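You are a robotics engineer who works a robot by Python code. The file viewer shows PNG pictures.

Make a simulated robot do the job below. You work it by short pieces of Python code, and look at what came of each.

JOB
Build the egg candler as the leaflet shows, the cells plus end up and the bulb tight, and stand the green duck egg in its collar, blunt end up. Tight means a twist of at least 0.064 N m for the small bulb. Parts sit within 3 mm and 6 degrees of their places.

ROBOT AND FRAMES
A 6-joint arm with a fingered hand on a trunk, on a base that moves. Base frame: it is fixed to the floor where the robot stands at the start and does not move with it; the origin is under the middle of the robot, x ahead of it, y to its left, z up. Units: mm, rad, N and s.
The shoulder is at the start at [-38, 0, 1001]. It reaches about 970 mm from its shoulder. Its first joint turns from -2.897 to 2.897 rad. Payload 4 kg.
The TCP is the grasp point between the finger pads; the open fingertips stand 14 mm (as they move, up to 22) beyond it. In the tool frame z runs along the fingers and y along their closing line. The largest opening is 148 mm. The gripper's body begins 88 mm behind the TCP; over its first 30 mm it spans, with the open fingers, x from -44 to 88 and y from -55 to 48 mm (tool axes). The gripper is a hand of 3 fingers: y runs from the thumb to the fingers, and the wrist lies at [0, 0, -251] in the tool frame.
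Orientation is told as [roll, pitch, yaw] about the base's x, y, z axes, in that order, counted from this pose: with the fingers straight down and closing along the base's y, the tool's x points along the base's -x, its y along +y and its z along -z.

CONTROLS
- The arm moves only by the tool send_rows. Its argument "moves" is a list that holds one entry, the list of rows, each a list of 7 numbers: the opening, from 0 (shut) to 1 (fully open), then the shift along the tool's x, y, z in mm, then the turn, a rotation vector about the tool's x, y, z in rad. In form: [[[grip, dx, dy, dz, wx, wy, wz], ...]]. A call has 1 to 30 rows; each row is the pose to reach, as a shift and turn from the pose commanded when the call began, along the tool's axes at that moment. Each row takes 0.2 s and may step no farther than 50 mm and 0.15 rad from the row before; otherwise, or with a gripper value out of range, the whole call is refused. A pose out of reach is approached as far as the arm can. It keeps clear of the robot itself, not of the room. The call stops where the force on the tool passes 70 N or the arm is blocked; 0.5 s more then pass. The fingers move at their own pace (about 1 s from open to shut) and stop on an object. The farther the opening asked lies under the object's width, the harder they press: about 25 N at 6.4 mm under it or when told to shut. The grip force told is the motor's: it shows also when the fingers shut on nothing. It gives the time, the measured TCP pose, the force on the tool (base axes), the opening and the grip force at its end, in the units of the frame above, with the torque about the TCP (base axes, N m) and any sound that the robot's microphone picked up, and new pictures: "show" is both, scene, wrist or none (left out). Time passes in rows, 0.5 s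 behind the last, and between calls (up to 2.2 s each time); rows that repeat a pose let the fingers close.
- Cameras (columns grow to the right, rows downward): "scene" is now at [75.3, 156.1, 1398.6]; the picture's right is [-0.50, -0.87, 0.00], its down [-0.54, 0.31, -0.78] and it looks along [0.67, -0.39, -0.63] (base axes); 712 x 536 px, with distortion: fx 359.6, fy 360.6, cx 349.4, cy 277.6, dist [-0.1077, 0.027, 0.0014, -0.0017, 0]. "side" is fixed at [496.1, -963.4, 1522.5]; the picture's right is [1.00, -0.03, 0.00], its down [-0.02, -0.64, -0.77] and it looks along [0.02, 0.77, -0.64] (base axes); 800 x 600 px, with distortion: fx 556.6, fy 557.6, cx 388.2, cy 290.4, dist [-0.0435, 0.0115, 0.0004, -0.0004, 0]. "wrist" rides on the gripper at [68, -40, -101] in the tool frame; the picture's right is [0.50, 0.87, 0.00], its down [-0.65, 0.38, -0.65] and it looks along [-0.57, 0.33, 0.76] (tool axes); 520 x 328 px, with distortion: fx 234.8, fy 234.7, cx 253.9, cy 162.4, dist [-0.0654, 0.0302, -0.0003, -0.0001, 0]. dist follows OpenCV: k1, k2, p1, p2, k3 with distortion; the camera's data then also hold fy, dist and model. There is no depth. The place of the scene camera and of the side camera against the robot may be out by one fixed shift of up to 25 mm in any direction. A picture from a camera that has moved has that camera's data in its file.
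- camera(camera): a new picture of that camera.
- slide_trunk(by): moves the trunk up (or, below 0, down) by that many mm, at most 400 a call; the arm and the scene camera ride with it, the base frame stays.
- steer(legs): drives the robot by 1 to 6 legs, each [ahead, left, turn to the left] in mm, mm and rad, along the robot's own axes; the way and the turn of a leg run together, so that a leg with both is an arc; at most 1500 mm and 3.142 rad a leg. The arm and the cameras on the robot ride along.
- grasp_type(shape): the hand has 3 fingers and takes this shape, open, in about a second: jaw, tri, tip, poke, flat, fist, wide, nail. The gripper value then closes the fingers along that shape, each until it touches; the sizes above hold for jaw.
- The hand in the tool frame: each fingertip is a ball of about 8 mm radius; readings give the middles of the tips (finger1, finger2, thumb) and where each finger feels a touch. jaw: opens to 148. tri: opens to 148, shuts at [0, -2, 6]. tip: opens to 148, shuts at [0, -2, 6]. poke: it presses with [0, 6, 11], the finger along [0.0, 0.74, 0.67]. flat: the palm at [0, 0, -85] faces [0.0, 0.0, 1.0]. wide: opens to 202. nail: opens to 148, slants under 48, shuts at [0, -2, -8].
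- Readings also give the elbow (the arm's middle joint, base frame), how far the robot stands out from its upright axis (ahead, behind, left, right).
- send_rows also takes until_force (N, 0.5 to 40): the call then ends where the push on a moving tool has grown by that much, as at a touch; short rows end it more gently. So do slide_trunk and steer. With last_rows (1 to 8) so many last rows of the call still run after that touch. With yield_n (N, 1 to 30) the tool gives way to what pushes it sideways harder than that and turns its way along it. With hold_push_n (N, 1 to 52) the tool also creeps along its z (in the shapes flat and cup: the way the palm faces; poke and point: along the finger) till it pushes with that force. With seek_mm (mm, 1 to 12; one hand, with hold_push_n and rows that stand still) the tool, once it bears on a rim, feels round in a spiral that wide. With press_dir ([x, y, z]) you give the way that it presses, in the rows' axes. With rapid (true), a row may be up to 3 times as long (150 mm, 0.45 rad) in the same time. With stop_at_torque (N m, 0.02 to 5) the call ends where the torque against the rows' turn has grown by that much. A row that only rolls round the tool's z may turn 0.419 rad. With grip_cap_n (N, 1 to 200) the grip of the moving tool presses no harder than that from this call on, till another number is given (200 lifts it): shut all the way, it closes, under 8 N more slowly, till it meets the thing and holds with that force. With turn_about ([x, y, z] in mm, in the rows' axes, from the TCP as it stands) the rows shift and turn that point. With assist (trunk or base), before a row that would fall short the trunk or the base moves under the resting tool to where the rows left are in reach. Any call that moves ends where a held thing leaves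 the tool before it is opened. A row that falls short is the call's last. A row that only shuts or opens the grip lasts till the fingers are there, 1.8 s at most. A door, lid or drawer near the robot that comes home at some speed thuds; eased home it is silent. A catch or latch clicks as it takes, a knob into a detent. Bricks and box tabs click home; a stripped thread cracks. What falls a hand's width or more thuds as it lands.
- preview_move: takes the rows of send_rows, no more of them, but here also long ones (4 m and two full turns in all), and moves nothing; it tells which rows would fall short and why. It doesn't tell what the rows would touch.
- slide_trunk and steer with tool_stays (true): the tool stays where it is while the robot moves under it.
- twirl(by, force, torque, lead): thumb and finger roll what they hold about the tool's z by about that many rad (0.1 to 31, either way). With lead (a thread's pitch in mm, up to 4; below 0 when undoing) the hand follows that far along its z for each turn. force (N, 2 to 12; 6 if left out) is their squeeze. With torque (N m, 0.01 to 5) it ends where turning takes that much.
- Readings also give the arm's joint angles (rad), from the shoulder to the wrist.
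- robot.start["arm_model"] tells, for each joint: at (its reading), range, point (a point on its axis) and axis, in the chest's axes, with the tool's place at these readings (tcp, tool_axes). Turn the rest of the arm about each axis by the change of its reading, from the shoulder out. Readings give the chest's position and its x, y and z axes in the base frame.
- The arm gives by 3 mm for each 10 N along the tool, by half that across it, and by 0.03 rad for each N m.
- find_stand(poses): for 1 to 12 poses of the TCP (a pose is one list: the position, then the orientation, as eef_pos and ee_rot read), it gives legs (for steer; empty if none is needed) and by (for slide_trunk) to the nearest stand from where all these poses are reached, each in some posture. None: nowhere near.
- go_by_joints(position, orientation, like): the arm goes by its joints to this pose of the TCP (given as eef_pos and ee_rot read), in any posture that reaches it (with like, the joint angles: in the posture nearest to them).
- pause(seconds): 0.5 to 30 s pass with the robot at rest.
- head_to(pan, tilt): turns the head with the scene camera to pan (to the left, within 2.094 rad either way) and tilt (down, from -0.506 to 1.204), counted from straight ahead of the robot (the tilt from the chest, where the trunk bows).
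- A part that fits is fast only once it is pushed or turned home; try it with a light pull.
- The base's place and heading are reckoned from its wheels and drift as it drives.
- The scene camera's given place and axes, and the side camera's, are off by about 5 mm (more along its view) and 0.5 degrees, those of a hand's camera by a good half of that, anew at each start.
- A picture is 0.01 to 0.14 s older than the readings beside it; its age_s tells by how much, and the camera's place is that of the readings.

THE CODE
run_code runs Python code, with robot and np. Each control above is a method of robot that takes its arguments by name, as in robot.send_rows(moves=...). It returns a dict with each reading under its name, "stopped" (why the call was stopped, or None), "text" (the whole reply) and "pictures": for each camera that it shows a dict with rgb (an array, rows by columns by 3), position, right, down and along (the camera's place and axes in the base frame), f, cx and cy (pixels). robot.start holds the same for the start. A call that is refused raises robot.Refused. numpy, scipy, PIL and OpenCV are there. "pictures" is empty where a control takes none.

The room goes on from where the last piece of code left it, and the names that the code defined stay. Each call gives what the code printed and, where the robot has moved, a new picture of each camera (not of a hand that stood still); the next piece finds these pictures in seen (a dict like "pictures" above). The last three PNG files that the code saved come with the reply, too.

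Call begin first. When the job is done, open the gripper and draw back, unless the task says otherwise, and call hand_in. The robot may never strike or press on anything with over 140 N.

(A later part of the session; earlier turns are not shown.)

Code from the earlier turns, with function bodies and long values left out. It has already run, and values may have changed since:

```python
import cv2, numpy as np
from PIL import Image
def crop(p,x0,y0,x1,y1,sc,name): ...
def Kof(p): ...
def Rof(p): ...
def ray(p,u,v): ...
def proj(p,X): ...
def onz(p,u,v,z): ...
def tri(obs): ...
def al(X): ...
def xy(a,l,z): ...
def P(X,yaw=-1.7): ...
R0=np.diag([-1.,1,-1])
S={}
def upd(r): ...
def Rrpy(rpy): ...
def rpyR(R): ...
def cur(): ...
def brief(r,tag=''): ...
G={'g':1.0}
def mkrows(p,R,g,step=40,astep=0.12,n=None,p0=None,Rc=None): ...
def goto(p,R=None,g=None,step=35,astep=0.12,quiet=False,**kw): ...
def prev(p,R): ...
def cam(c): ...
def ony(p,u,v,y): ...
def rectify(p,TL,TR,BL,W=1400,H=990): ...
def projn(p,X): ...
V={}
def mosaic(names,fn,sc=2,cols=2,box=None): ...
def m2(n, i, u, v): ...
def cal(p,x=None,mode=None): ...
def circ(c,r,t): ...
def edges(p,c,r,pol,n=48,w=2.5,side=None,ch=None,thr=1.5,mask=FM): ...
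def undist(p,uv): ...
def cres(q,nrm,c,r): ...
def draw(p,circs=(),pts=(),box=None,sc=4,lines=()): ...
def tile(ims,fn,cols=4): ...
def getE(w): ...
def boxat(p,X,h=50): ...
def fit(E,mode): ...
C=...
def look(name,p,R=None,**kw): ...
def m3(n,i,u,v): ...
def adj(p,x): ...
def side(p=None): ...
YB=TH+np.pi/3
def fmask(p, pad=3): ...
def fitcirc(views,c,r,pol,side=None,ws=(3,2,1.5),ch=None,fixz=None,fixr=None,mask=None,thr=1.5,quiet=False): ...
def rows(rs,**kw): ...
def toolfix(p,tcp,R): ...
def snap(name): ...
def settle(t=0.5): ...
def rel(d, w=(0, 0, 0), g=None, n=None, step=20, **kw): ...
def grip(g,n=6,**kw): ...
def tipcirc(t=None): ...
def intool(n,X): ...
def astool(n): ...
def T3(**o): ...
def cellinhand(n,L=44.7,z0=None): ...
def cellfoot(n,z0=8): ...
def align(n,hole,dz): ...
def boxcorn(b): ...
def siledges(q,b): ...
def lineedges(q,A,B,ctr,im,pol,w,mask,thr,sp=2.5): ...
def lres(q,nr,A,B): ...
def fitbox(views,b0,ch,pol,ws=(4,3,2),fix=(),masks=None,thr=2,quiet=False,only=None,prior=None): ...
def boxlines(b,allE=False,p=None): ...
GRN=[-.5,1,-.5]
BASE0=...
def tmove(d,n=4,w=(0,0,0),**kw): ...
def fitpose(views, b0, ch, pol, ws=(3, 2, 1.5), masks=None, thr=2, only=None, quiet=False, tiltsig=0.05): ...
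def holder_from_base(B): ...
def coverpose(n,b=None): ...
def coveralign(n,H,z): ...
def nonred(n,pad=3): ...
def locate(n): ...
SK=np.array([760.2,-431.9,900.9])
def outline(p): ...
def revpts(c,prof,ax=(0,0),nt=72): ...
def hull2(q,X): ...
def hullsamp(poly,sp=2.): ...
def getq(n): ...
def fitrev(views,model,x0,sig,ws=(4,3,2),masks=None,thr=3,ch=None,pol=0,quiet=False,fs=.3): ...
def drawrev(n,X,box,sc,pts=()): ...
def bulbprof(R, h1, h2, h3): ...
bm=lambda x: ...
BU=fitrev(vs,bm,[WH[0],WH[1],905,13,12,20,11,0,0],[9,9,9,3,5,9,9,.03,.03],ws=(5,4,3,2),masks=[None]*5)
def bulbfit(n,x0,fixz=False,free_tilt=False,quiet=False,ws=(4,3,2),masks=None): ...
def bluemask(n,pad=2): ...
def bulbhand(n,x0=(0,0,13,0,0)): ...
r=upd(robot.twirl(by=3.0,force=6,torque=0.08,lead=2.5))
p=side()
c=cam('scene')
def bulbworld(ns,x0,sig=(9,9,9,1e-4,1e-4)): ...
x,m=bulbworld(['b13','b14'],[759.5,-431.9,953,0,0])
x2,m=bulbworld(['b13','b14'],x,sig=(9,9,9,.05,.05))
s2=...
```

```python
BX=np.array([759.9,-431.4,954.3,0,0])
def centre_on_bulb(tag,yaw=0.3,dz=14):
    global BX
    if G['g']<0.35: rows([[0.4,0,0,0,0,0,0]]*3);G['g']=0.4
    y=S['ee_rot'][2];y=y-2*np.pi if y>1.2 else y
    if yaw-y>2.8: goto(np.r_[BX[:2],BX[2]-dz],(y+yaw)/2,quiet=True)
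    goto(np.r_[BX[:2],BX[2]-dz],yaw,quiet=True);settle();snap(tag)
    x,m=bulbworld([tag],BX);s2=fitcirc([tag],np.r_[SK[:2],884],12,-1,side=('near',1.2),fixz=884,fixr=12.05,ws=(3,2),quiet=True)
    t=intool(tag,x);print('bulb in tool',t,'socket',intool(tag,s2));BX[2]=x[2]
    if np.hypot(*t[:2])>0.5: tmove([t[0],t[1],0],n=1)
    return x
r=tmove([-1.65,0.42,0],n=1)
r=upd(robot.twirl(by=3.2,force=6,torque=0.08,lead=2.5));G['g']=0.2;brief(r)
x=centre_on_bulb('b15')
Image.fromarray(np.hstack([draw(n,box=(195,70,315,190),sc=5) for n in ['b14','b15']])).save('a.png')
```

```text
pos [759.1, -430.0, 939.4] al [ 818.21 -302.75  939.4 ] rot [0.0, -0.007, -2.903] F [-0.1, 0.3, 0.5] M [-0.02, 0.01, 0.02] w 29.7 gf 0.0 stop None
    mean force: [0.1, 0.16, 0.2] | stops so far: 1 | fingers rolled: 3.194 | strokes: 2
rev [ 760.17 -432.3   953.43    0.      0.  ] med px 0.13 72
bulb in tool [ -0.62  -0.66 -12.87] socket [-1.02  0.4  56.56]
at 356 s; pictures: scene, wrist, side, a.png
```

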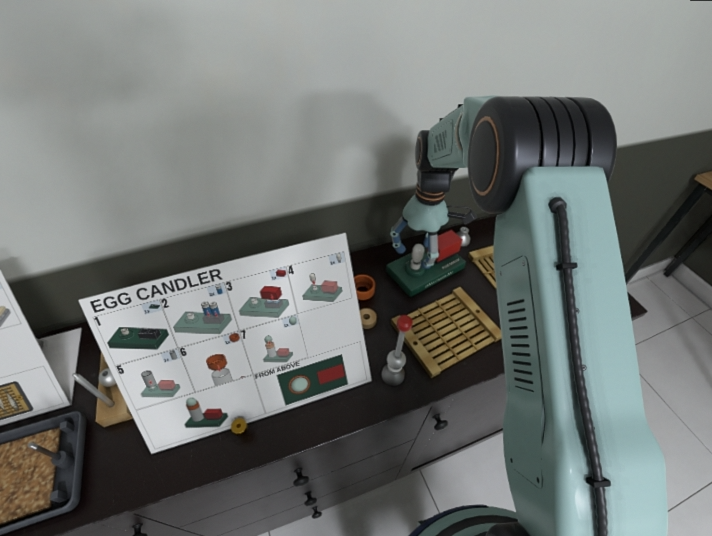

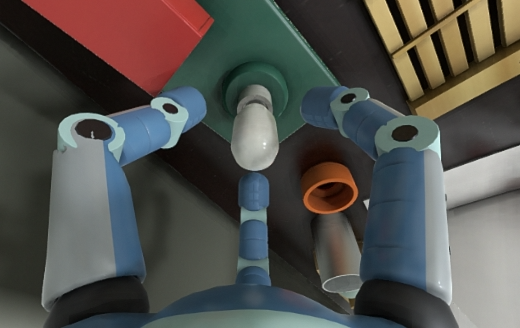

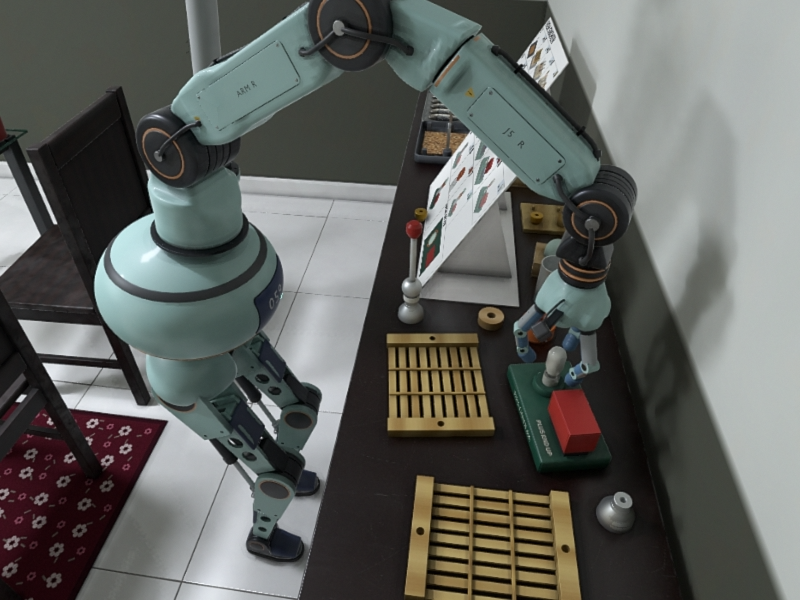

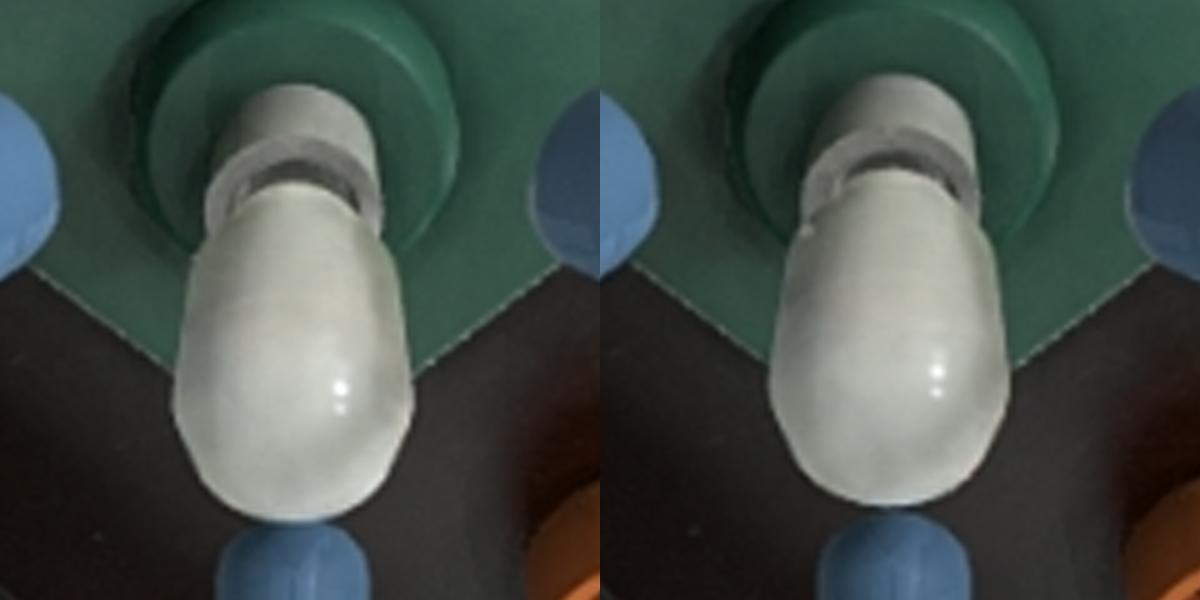

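```python
for k in range(3):
    r=upd(robot.twirl(by=3.2,force=6,torque=0.08,lead=2.5));G['g']=0.2;brief(r)
    x=centre_on_bulb('b%d'%(16+k))
    if r['stopped'] or r.get('fingers rolled',3.2)<3.0: break
Image.fromarray(np.hstack([draw('b%d'%n,box=(195,70,315,190),sc=4) for n in range(15,17+k)])).save('a.png')
```

```text
pos [760.0, -430.5, 938.2] al [ 819.18 -303.1   938.2 ] rot [-0.001, -0.002, -2.895] F [0.2, -0.8, 0.1] M [-0.02, 0.02, 0.0] w 28.6 gf 0.0 stop None
    mean force: [0.12, 0.12, 0.01] | stops so far: 1 | fingers rolled: 3.194 | strokes: 2
rev [ 759.99 -431.04  951.24    0.      0.  ] med px 0.13 71
bulb in tool [ -0.83  -0.21 -12.43] socket [-1.15  0.67 54.8 ]
 pos [760.2, -431.4, 937.1] al [ 819.52 -303.96  937.1 ] rot [-0.005, -0.002, -2.9] F [0.1, -0.1, -0.6] M [0.04, -0.02, 0.01] w 29.6 gf 0.1 stop None
    mean force: [0.19, 0.07, 0.11] | stops so far: 1 | fingers rolled: 3.194 | strokes: 2
rev [ 760.19 -430.81  949.39    0.      0.  ] med px 0.13 71
bulb in tool [ -0.46  -0.24 -11.9 ] socket [-0.63  0.29 53.48]
 pos [759.8, -431.5, 935.9] al [ 819.15 -304.12  935.9 ] rot [0.002, -0.004, -2.903] F [-0.1, 0.2, 0.1] M [0.01, 0.04, 0.02] w 28.3 gf 0.1 stop None
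    mean force: [0.0, -0.04, 0.31] | stops so far: 1 | fingers rolled: 3.194 | strokes: 2
rev [ 760.36 -432.19  948.28    0.      0.  ] med px 0.14 70
bulb in tool [  0.03  -1.6  -12.58] socket [-0.18 -0.61 51.69]
at 409 s; pictures: scene, wrist, side, a.png
```

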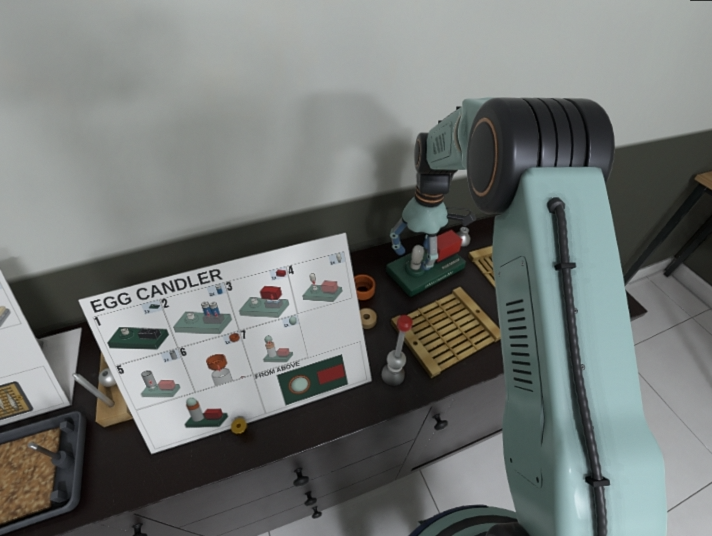

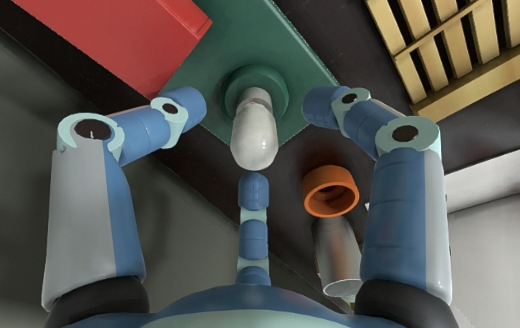

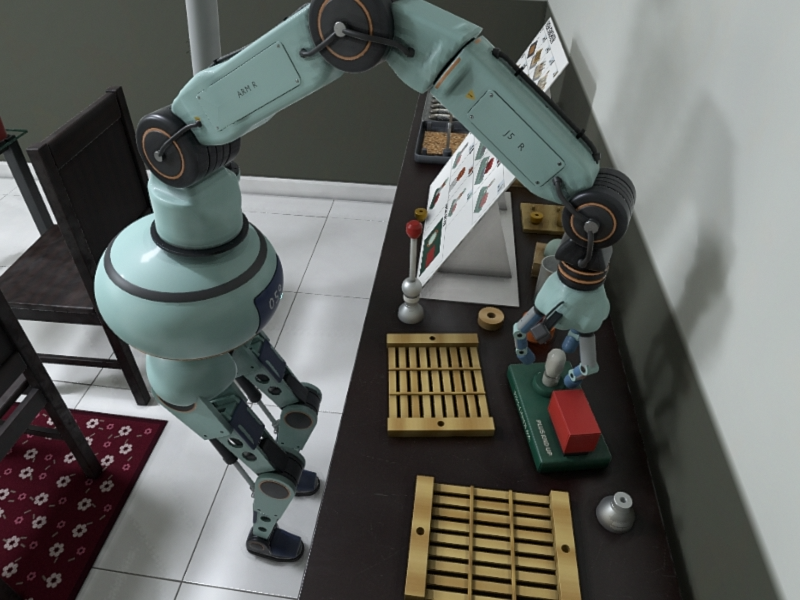

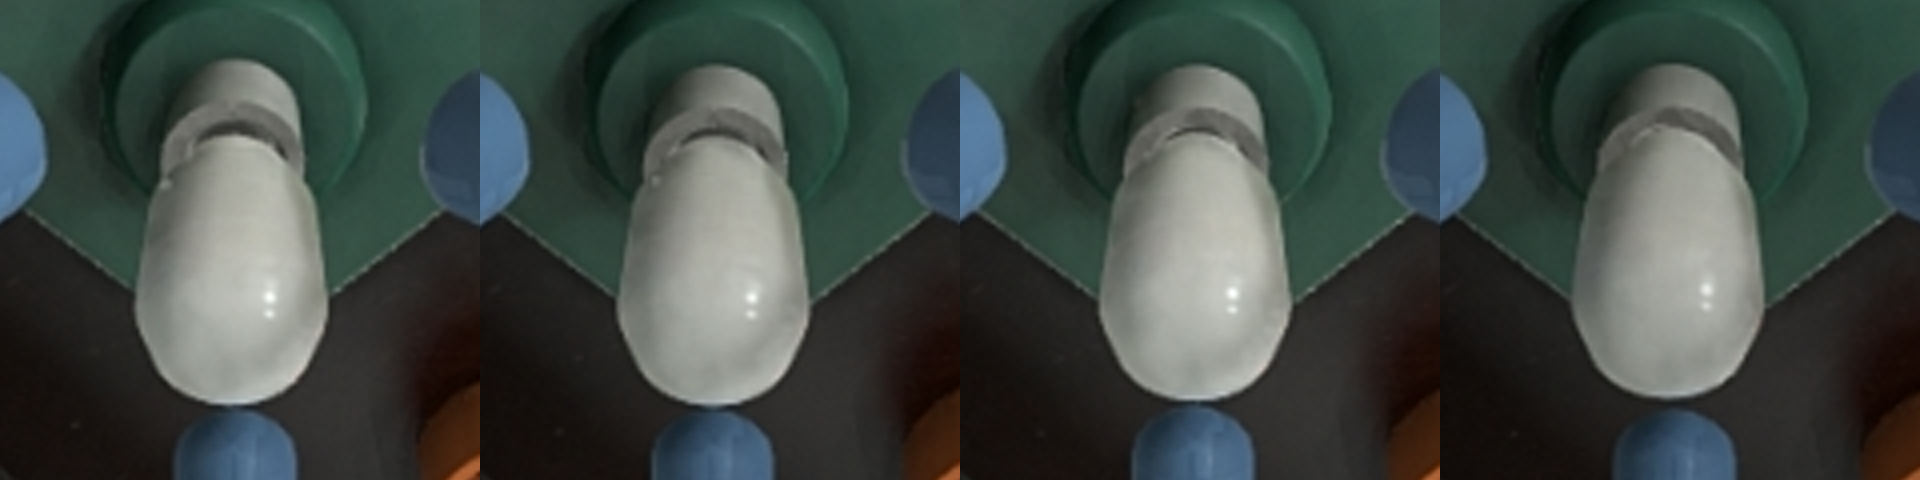

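```python
for k in range(2):
    r=upd(robot.twirl(by=3.2,force=7,torque=0.08,lead=2.8));G['g']=0.2;brief(r);rr=r
    x=centre_on_bulb('b%d'%(19+k))
    if rr['stopped'] or rr.get('fingers rolled',3.2)<3.0: break
Image.fromarray(np.hstack([draw('b%d'%n,box=(195,70,315,190),sc=4) for n in range(18,20+k)])).save('a.png')
```

```text
pos [760.7, -431.4, 931.1] al [ 820.02 -303.88  931.1 ] rot [0.003, -0.006, -2.097] F [0.3, 0.3, 0.0] M [-0.01, 0.02, -0.02] w 31.9 gf 0.2 stop the twist at the wrist rose to the torque asked for
    mean force: [0.41, 0.08, -0.08] | stops so far: 1 | fingers rolled: 2.496 | strokes: 3 | stopped: the twist at the wrist rose to the torque asked for
rev [ 760.43 -431.26  946.73    0.      0.  ] med px 0.13 71
bulb in tool [ -1.17  -0.39 -10.43] socket [-1.25  0.29 52.3 ]
at 433 s; pictures: scene, wrist, side, a.png
```

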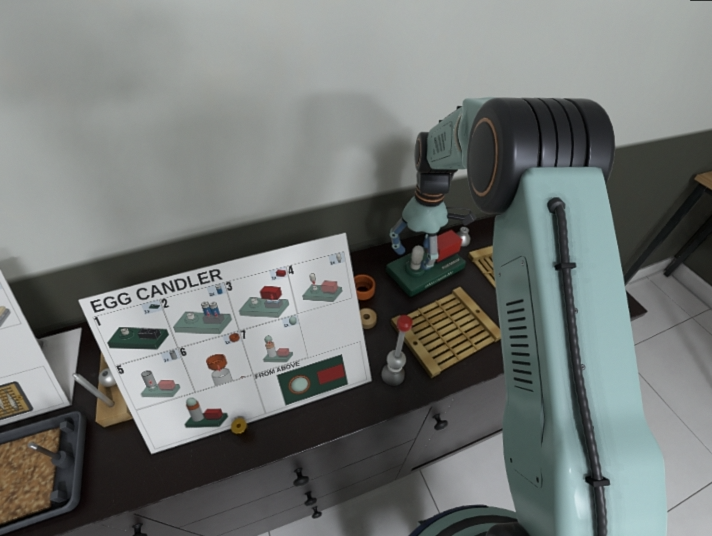

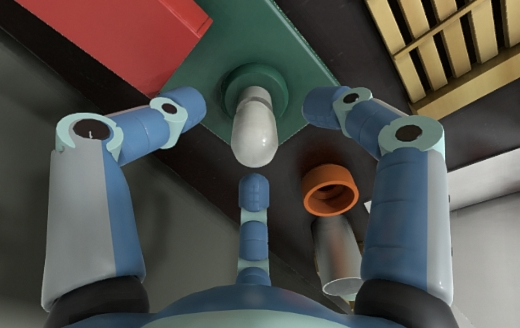

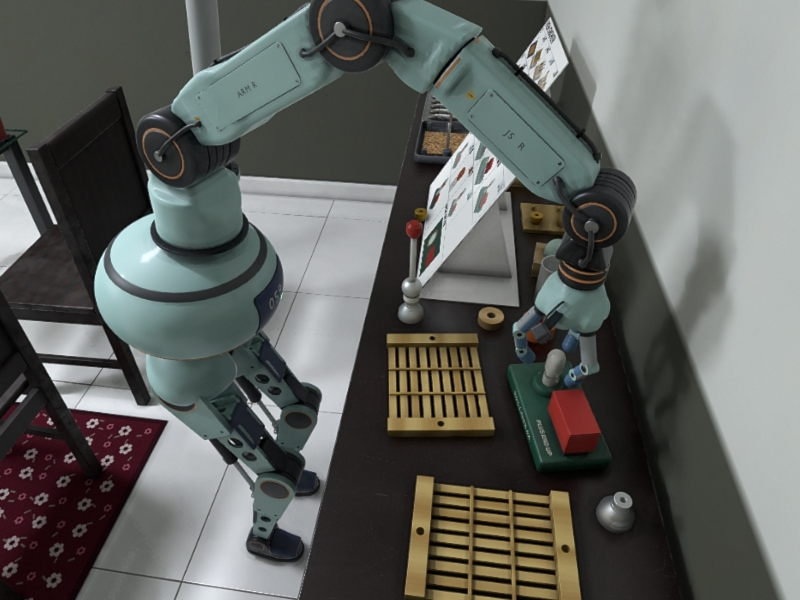

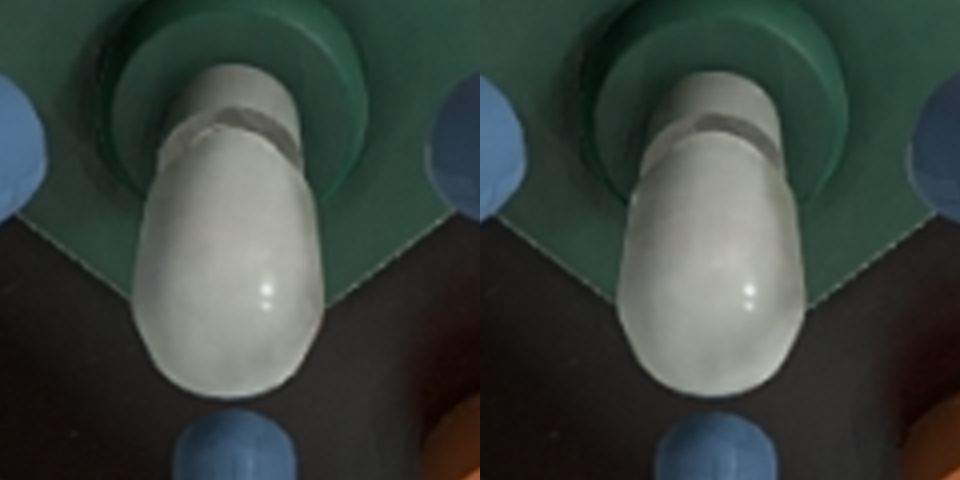

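```python
for n in ['e2','b14','b17','b18','b19']:
    print(n,end=' ');fitbox([n],np.r_[762.3,-471.8,0.045,BASE0[3:]],GRN,-1,thr=1.5,fix=(3,4,5,6),ws=(4,3,2),masks=[nonred(n)])
def meanM(n=12):
    M=[];Fo=[]
    for i in range(n):
        r=settle(0.5);M.append(r['moment']);Fo.append(r['mean force'])
    M=np.array(M);return M.mean(0).round(4),(M.std(0)/np.sqrt(n)).round(4),np.mean(Fo,0)
np.set_printoptions(precision=3)
print('free',meanM())
```

```text
e2 box [ 760.75 -471.67    0.05   98.33  177.5   871.7   847.5 ] yaw 0.0547 med 0.16 174
b14 box [ 761.35 -470.66    0.05   98.31  177.5   871.7   847.5 ] yaw 0.0523 med 0.08 100
b17 box [ 761.32 -470.54    0.06   98.31  177.5   871.7   847.5 ] yaw 0.0565 med 0.08 100
b18 box [ 761.6  -471.79    0.06   98.31  177.5   871.7   847.5 ] yaw 0.0563 med 0.08 103
b19 box [ 761.7  -471.1     0.05   98.31  177.5   871.7   847.5 ] yaw 0.0532 med 0.08 104
free (array([0.007, 0.004, 0.003]), array([0.006, 0.005, 0.004]), array([-0.037,  0.008,  0.062]))
at 439 s; pictures: scene, wrist, side
```

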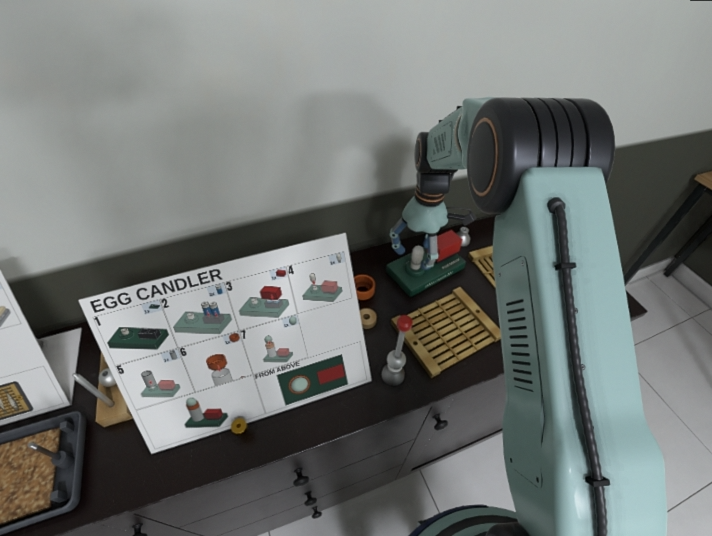

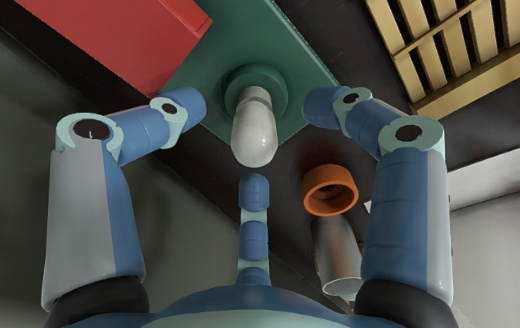

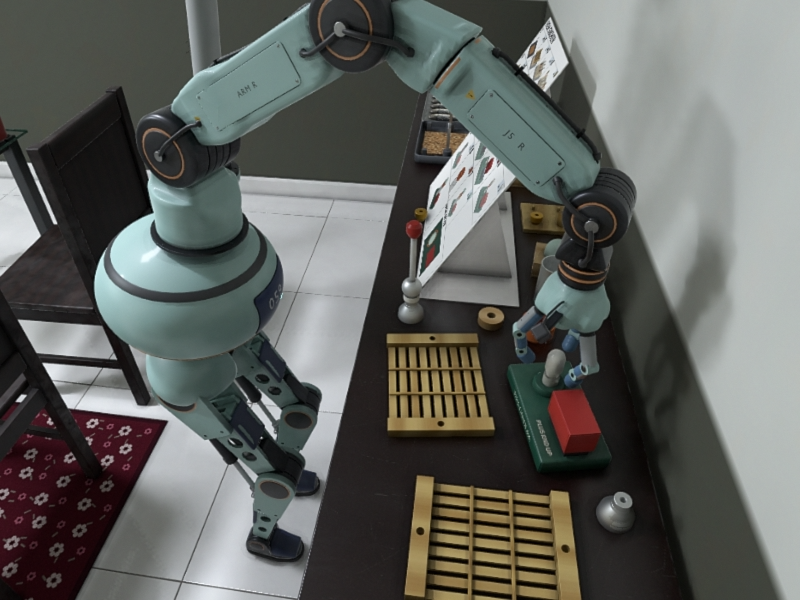

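```python
r=tmove([0,0,2],n=1)
grip(0,n=8,grip_cap_n=4);grip(0,n=6,grip_cap_n=12);print('gripped',meanM(8));snap('b20')
tot=0
for k in range(10):
    r=rows([[0,0,0,0,0,0,0.01*(i+1)] for i in range(3)]);tot+=0.03
    m,e,f=meanM(8);print('turn %.2f'%tot,'yaw',S['ee_rot'][2],'M',m,e[2],'F',f,'gf',S['gripper_force'],r.get('heard'))
    if abs(m[2])>0.075: break
snap('b21')
```

```text
pos [761.8, -431.3, 934.4] al [ 821.088 -303.602  934.4  ] rot [-0.001, 0.0, 0.303] F [1.0, -1.6, 0.1] M [-0.01, -0.04, 0.01] w 25.6 gf 3.4 stop None
    mean force: [0.77, -0.69, 0.06] | touch: [-, [-9.8, 6.8, 4.9], [-0.1, -11.6, 6.2]] | joints allow a turn about the tool's z of: [5.236, -0.524] | stops so far: 1
   tips [[20.1, 11.2, 4.6], [-17.1, 9.0, 4.7], [0.4, -18.4, 6.1]]
 pos [761.7, -433.1, 934.1] al [ 821.278 -305.394  934.1  ] rot [-0.001, 0.0, 0.303] F [2.8, -2.4, 0.4] M [-0.05, 0.0, -0.01] w 24.8 gf 11.8 stop None
    mean force: [2.18, -1.95, 0.17] | touch: [[11.9, 8.4, 4.5], [-10.4, 6.6, 4.7], [0.0, -11.8, 4.6]] | joints allow a turn about the tool's z of: [5.236, -0.524] | stops so far: 1
   tips [[16.5, 9.6, 3.7], [-15.5, 9.0, 4.6], [-0.2, -16.4, 5.0]]
gripped (array([-0.037, -0.029, -0.036]), array([0.007, 0.005, 0.006]), array([ 2.382, -2.083,  0.01 ]))
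turn 0.03 yaw 0.278 M [ 0.007 -0.014  0.01 ] 0.0056 F [ 2.621 -1.194  0.21 ] gf 8.6 None
turn 0.06 yaw 0.248 M [-0.029 -0.031  0.05 ] 0.0077 F [ 2.369 -1.407 -0.061] gf 11.4 None
turn 0.09 yaw 0.219 M [-0.018 -0.026  0.091] 0.0112 F [ 2.671 -1.817  0.025] gf 13.0 None
at 463 s; pictures: scene, wrist, side
```

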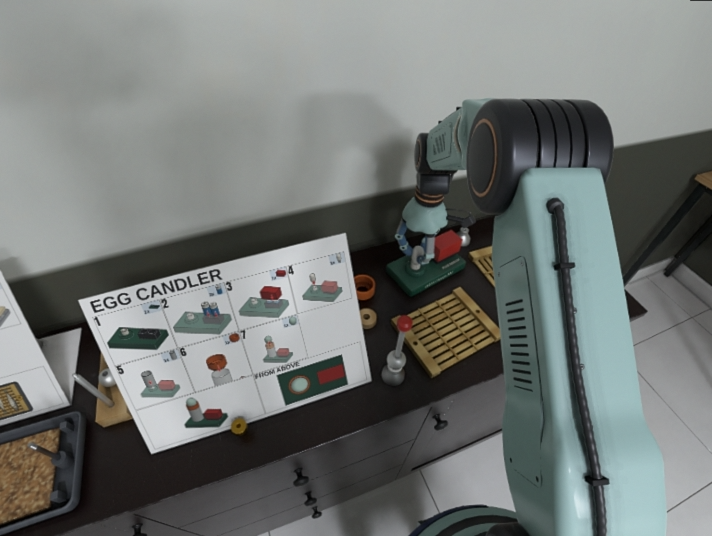

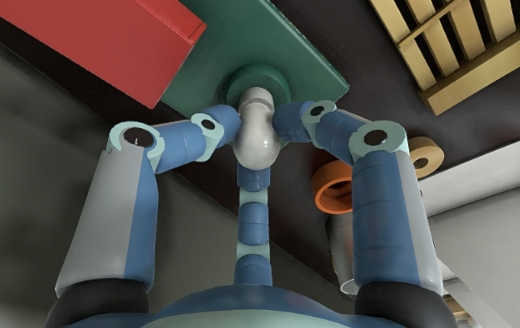

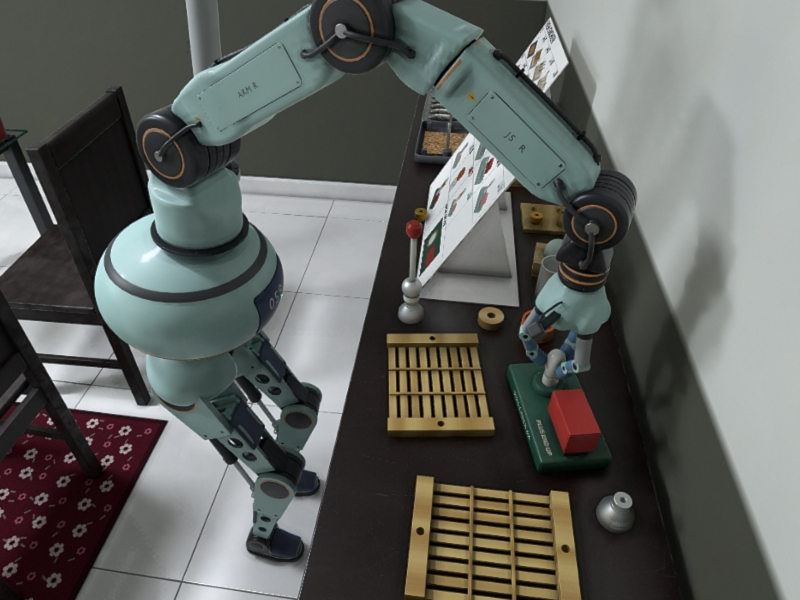

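```python
print(meanM(20))
grip(0.4,n=5)
r=rel([0,0,60],step=12);brief(r)
look('g0',xy(835,-170,1000),0.6,g=0.8)
look('g1',xy(843,-110,975),YB)
look('g2',xy(843,-72,975),YB)
C['tube']=fitcirc(['g0','g1','g2'],C['tube'][:3]+[1.5,1.5,0],27.2,-1,side=('far',2.5),ws=(4,3,2))
TI=fitcirc(['g1','g2'],C['tube'][:3],25,1,ws=(2,1.5),fixz=C['tube'][2])
tile([draw(n,[(C['tube'],C['tube'][3]),(TI,TI[3]),(np.r_[C['tube'][:2],849.5],C['tube'][3])],box=boxat(n,C['tube'][:3]-[0,0,25],70),sc=4) for n in ['g0','g1','g2']],'a.png',3)
```

```text
(array([-0.011, -0.034,  0.116]), array([0.004, 0.004, 0.005]), array([ 2.579, -1.78 , -0.122]))
 pos [761.1, -431.4, 934.9] al [ 820.413 -303.813  934.9  ] rot [0.001, 0.001, 0.216] F [0.0, -0.9, 0.8] M [-0.01, 0.02, 0.03] w 59.3 gf 0.0 stop None
    mean force: [0.54, -0.22, -0.49] | joints allow a turn about the tool's z of: [5.236, -0.698] | stops so far: 1
   tips [[31.6, 17.4, 5.5], [-31.6, 18.3, 6.7], [0.5, -38.1, 6.3]]
 pos [759.2, -431.1, 995.0] al [ 818.489 -303.821  995.   ] rot [0.0, 0.001, 0.213] F [-0.3, -0.8, 0.2] M [-0.01, 0.01, 0.0] w 59.3 gf 0.1 stop None
    joints allow a turn about the tool's z of: [5.236, -0.698] | stops so far: 1
 pos [796.4, -301.0, 1001.5] al [ 834.352 -169.44  1001.5  ] rot [-0.003, 0.0, 0.606] F [0.3, -0.1, 0.3] M [0.0, 0.01, 0.0] w 116.8 gf 0.1 stop None
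    joints allow a turn about the tool's z of: [5.411, -0.524] | stops so far: 1
 pos [814.4, -244.2, 974.7] al [ 843.014 -110.489  974.7  ] rot [-0.002, 0.004, 0.887] F [0.6, -0.8, -0.3] M [0.0, 0.01, 0.0] w 116.8 gf 0.0 stop None
    joints allow a turn about the tool's z of: [5.585, -0.349] | stops so far: 1
 pos [821.9, -207.0, 974.5] al [844.454 -72.568 974.5  ] rot [0.001, -0.007, 0.885] F [0.1, 0.7, 0.1] M [-0.02, -0.03, 0.02] w 116.8 gf 0.0 stop None
    joints allow a turn about the tool's z of: [5.411, -0.349] | stops so far: 1
circle [ 820.839 -206.909  931.892   27.224] al [843.392 -72.648 931.892] med 0.1 109
circle [ 820.817 -206.904  931.892   24.92 ] al [843.369 -72.647 931.892] med 0.09 74
at 482 s; pictures: scene, wrist, side, a.png
```

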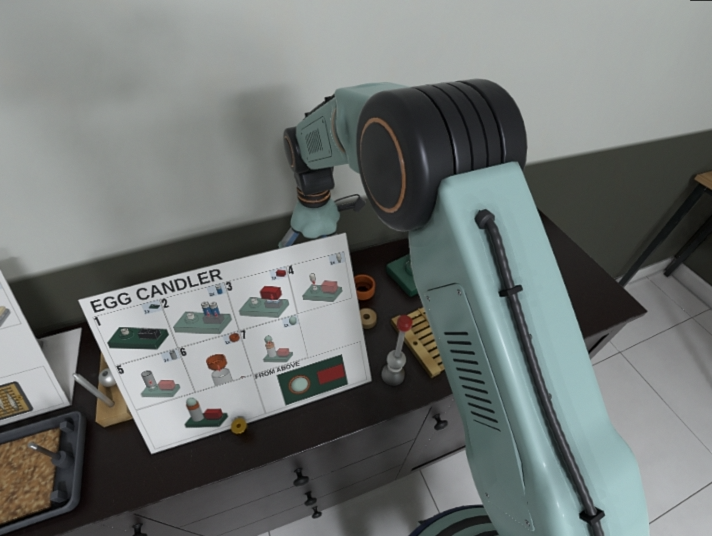

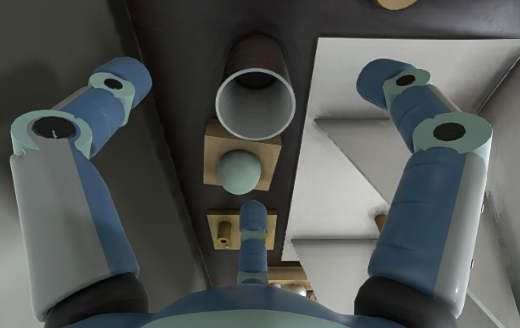

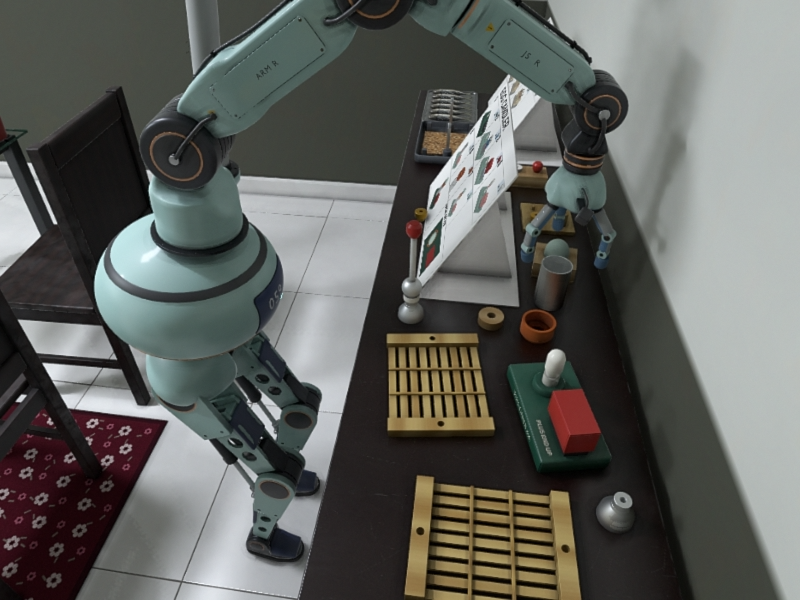

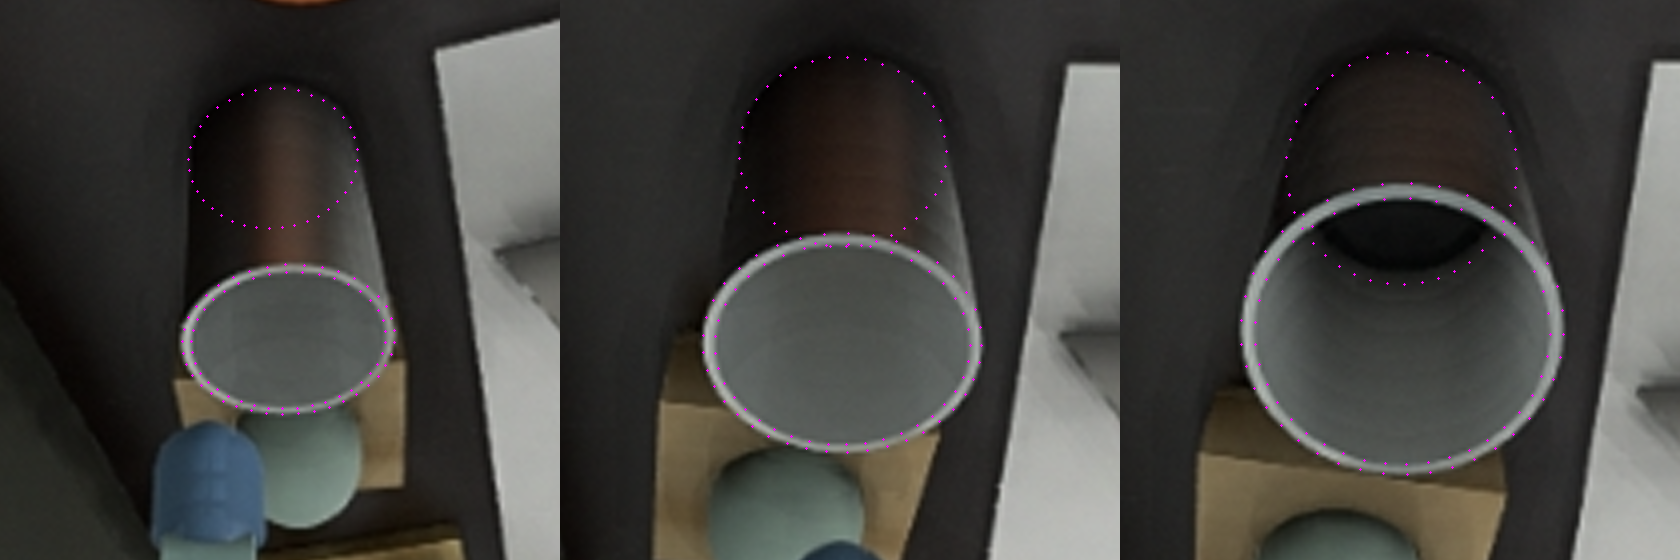

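```python
def tubehand(n,z0=9,r=27.2,x0=(0,0)):
    t=astool(n);mk=bluemask(n,2);mk[150:,200:310]=0
    return fitcirc([t],[x0[0],x0[1],z0],r,-1,side=('far',3.1),fixr=r,ws=(3,2,1.5),quiet=True,mask=mk)
look('g3',np.r_[C['tube'][:2],950],0.55,g=0.52)
x=tubehand('g3',-18);print(x)
r=tmove([-x[0],x[1],0],n=1);r=tmove([0,0,9.5-x[2]],n=4,until_force=3);brief(r);settle();snap('g4');x=tubehand('g4');print(x)
if not r['stopped'] and np.hypot(*x[:2])<1.5:
    grip(0,n=10,grip_cap_n=4);snap('g5');print(tubehand('g5'))
    grip(0,n=8,grip_cap_n=12);snap('g6');print(tubehand('g6'))
    r=rel([0,0,12],step=2);brief(r);r=settle(1.0);brief(r);snap('g7');x=tubehand('g7');print(x)
    tile([draw(astool(n),[(x,27.2)],box=(170,50,340,220),sc=3) for n in ['g4','g6','g7']],'a.png',3)
```

```text
pos [820.7, -206.9, 951.2] al [843.253 -72.662 951.2  ] rot [0.005, 0.001, 0.551] F [0.6, -0.8, -0.2] M [0.02, -0.03, 0.01] w 83.6 gf 1.0 stop None
    joints allow a turn about the tool's z of: [5.236, -0.698] | stops so far: 1
[  0.505  -0.928 -19.748  27.2  ]
 pos [820.4, -208.0, 920.9] al [843.134 -73.796 920.9  ] rot [0.005, 0.001, 0.553] F [-0.7, 0.3, 0.7] M [0.03, 0.02, 0.0] w 76.6 gf 0.0 stop None
    joints allow a turn about the tool's z of: [5.236, -0.698] | stops so far: 1
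[ 0.244 -0.003 10.543 27.2  ]
 pos [820.6, -208.0, 921.2] al [843.331 -73.763 921.2  ] rot [0.005, 0.001, 0.553] F [-0.3, -0.7, 0.0] M [0.0, -0.01, 0.04] w 49.4 gf 4.1 stop None
    mean force: [0.02, -0.04, -0.17] | touch: [[24.6, 14.4, 6.1], [-22.6, 13.3, 5.9], [0.6, -25.2, 6.5]] | joints allow a turn about the tool's z of: [5.236, -0.698] | stops so far: 1
   tips [[30.0, 18.5, 5.8], [-29.0, 16.5, 6.3], [0.1, -30.6, 5.9]]
[ 0.309  2.05  10.507 27.2  ]
 pos [820.6, -208.0, 921.1] al [843.331 -73.763 921.1  ] rot [0.005, 0.001, 0.553] F [-0.7, -0.4, -0.6] M [-0.01, 0.02, 0.01] w 48.9 gf 12.1 stop None
    mean force: [0.14, -0.04, -0.03] | touch: [[24.5, 13.4, 5.5], [-23.0, 13.9, 4.6], [1.1, -24.6, 5.4]] | joints allow a turn about the tool's z of: [5.236, -0.698] | stops so far: 1
   tips [[29.3, 16.8, 6.7], [-28.3, 17.0, 5.2], [-0.7, -30.0, 6.0]]
[-0.006  2.114 10.89  27.2  ]
 pos [820.2, -207.3, 933.1] al [842.824 -73.137 933.1  ] rot [0.005, 0.001, 0.553] F [0.7, -0.1, 0.3] M [0.01, -0.04, 0.03] w 48.5 gf 11.8 stop None
    touch: [[25.0, 14.8, 5.2], [-24.0, 13.6, 5.0], [1.0, -25.4, 5.3]] | joints allow a turn about the tool's z of: [5.236, -0.698] | stops so far: 1
 pos [820.3, -207.3, 933.0] al [842.923 -73.121 933.   ] rot [0.005, 0.001, 0.553] F [-0.2, 0.0, -0.9] M [-0.01, -0.01, 0.02] w 48.5 gf 11.7 stop None
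    mean force: [-0.21, -0.06, -0.56] | touch: [[24.4, 13.9, 5.2], [-23.9, 12.7, 5.5], [0.9, -24.8, 6.5]] | stops so far: 1
[ 0.252  1.801 10.871 27.2  ]
at 493 s; pictures: scene, wrist, side, a.png
```

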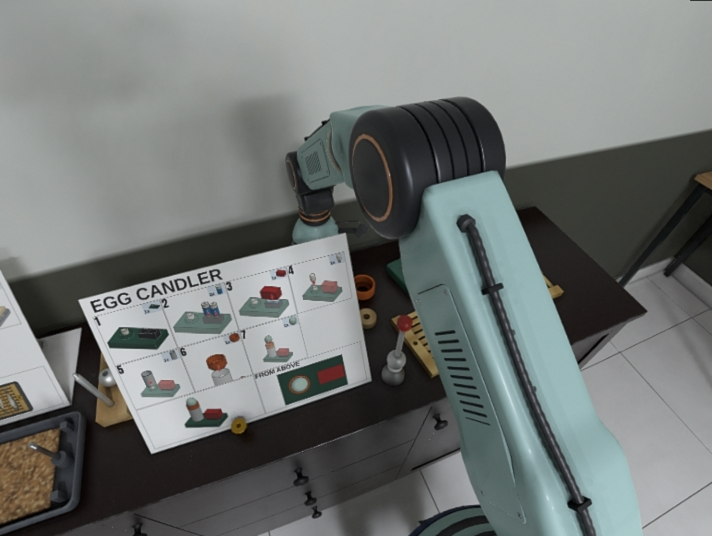

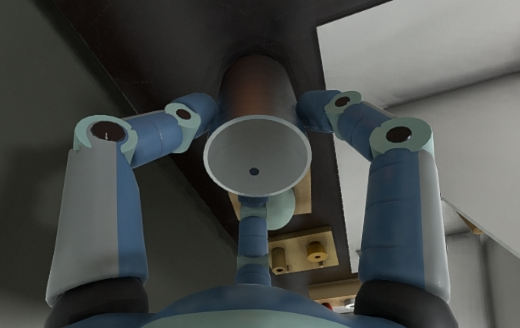

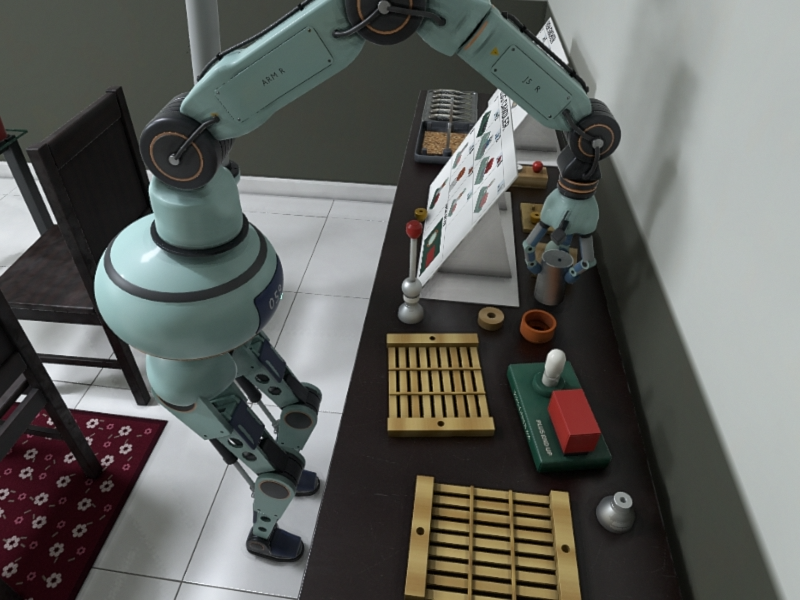

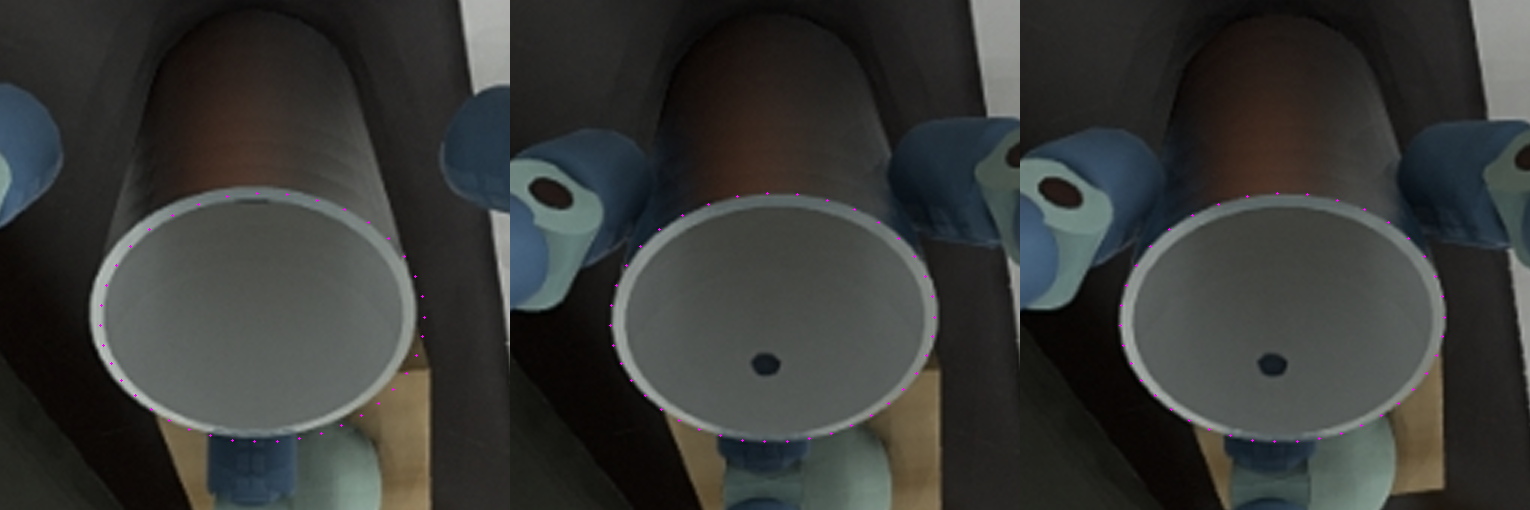

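```python
r=rel([0,0,105],step=12);brief(r)
goto(xy(835,-230,1040),0.2,step=20)
SK=np.array([760.1,-431.6,900.9])
look('g8',np.r_[SK[:2],1040],-1.0,step=20)
bb=fitcirc(['e0','e1','e2'],np.r_[SK[:2],873],24.5,0,side=('near',1.3),ws=(3,2),fixz=873.2,thr=.8)
xt=tubehand('g8',x0=(0.2,1.8),z0=10.9);print(xt)
t=astool('g8');xb=fitcirc([t],[xt[0],xt[1],xt[2]-82.5],27.1,0,side=('near',1.2),fixr=27.1,fixz=xt[2]-82.5,ws=(4,3,2),ch=[-.5,1,-.5],thr=.6)
p=side();pp=V['g8'];W=lambda x:pp['tcp']+pp['R']@R0@x[:3]
tile([draw(t,[(xt,27.2),(xb,27.1)],box=(170,0,340,220),sc=3),draw('e1',[(bb,bb[3])],box=(170,0,340,220),sc=3),draw(p,[(W(xt),27.2),(W(xb),27.2)],box=(520,280,605,390),sc=6)],'a.png',3)
```

```text
pos [821.2, -205.7, 1037.7] al [ 843.555  -71.397 1037.7  ] rot [0.005, 0.001, 0.553] F [-0.5, 0.3, -0.3] M [0.0, -0.01, 0.04] w 48.5 gf 11.9 stop None
    touch: [[25.3, 14.0, 6.2], [-23.2, 14.2, 5.0], [0.3, -25.6, 5.7]] | joints allow a turn about the tool's z of: [5.236, -0.698] | stops so far: 1
 pos [786.7, -360.1, 1042.5] al [ 834.252 -229.331 1042.5  ] rot [-0.001, -0.001, 0.193] F [0.0, 0.1, -0.4] M [0.02, -0.03, -0.01] w 48.5 gf 11.5 stop None
    touch: [[25.3, 14.6, 6.0], [-23.0, 13.2, 5.0], [1.4, -25.6, 6.5]] | joints allow a turn about the tool's z of: [5.061, -0.873] | stops so far: 1
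 pos [762.2, -432.9, 1038.4] al [ 821.739 -305.117 1038.4  ] rot [-0.009, 0.002, -0.996] F [-0.1, -0.6, -1.0] M [0.0, -0.01, 0.0] w 48.5 gf 11.8 stop None
    touch: [[25.0, 14.2, 4.3], [-23.4, 13.6, 5.9], [1.3, -25.3, 5.6]] | joints allow a turn about the tool's z of: [4.014, -1.92] | stops so far: 1
circle [ 761.325 -431.786  873.2     24.822] al [ 820.697 -304.157  873.2  ] med 0.35 97
[-0.059  1.508 11.066 27.2  ]
circle [ -0.589   1.052 -71.434  27.099] al [ -0.75    0.944 -71.434] med 0.14 35
at 501 s; pictures: scene, wrist, side, a.png
```

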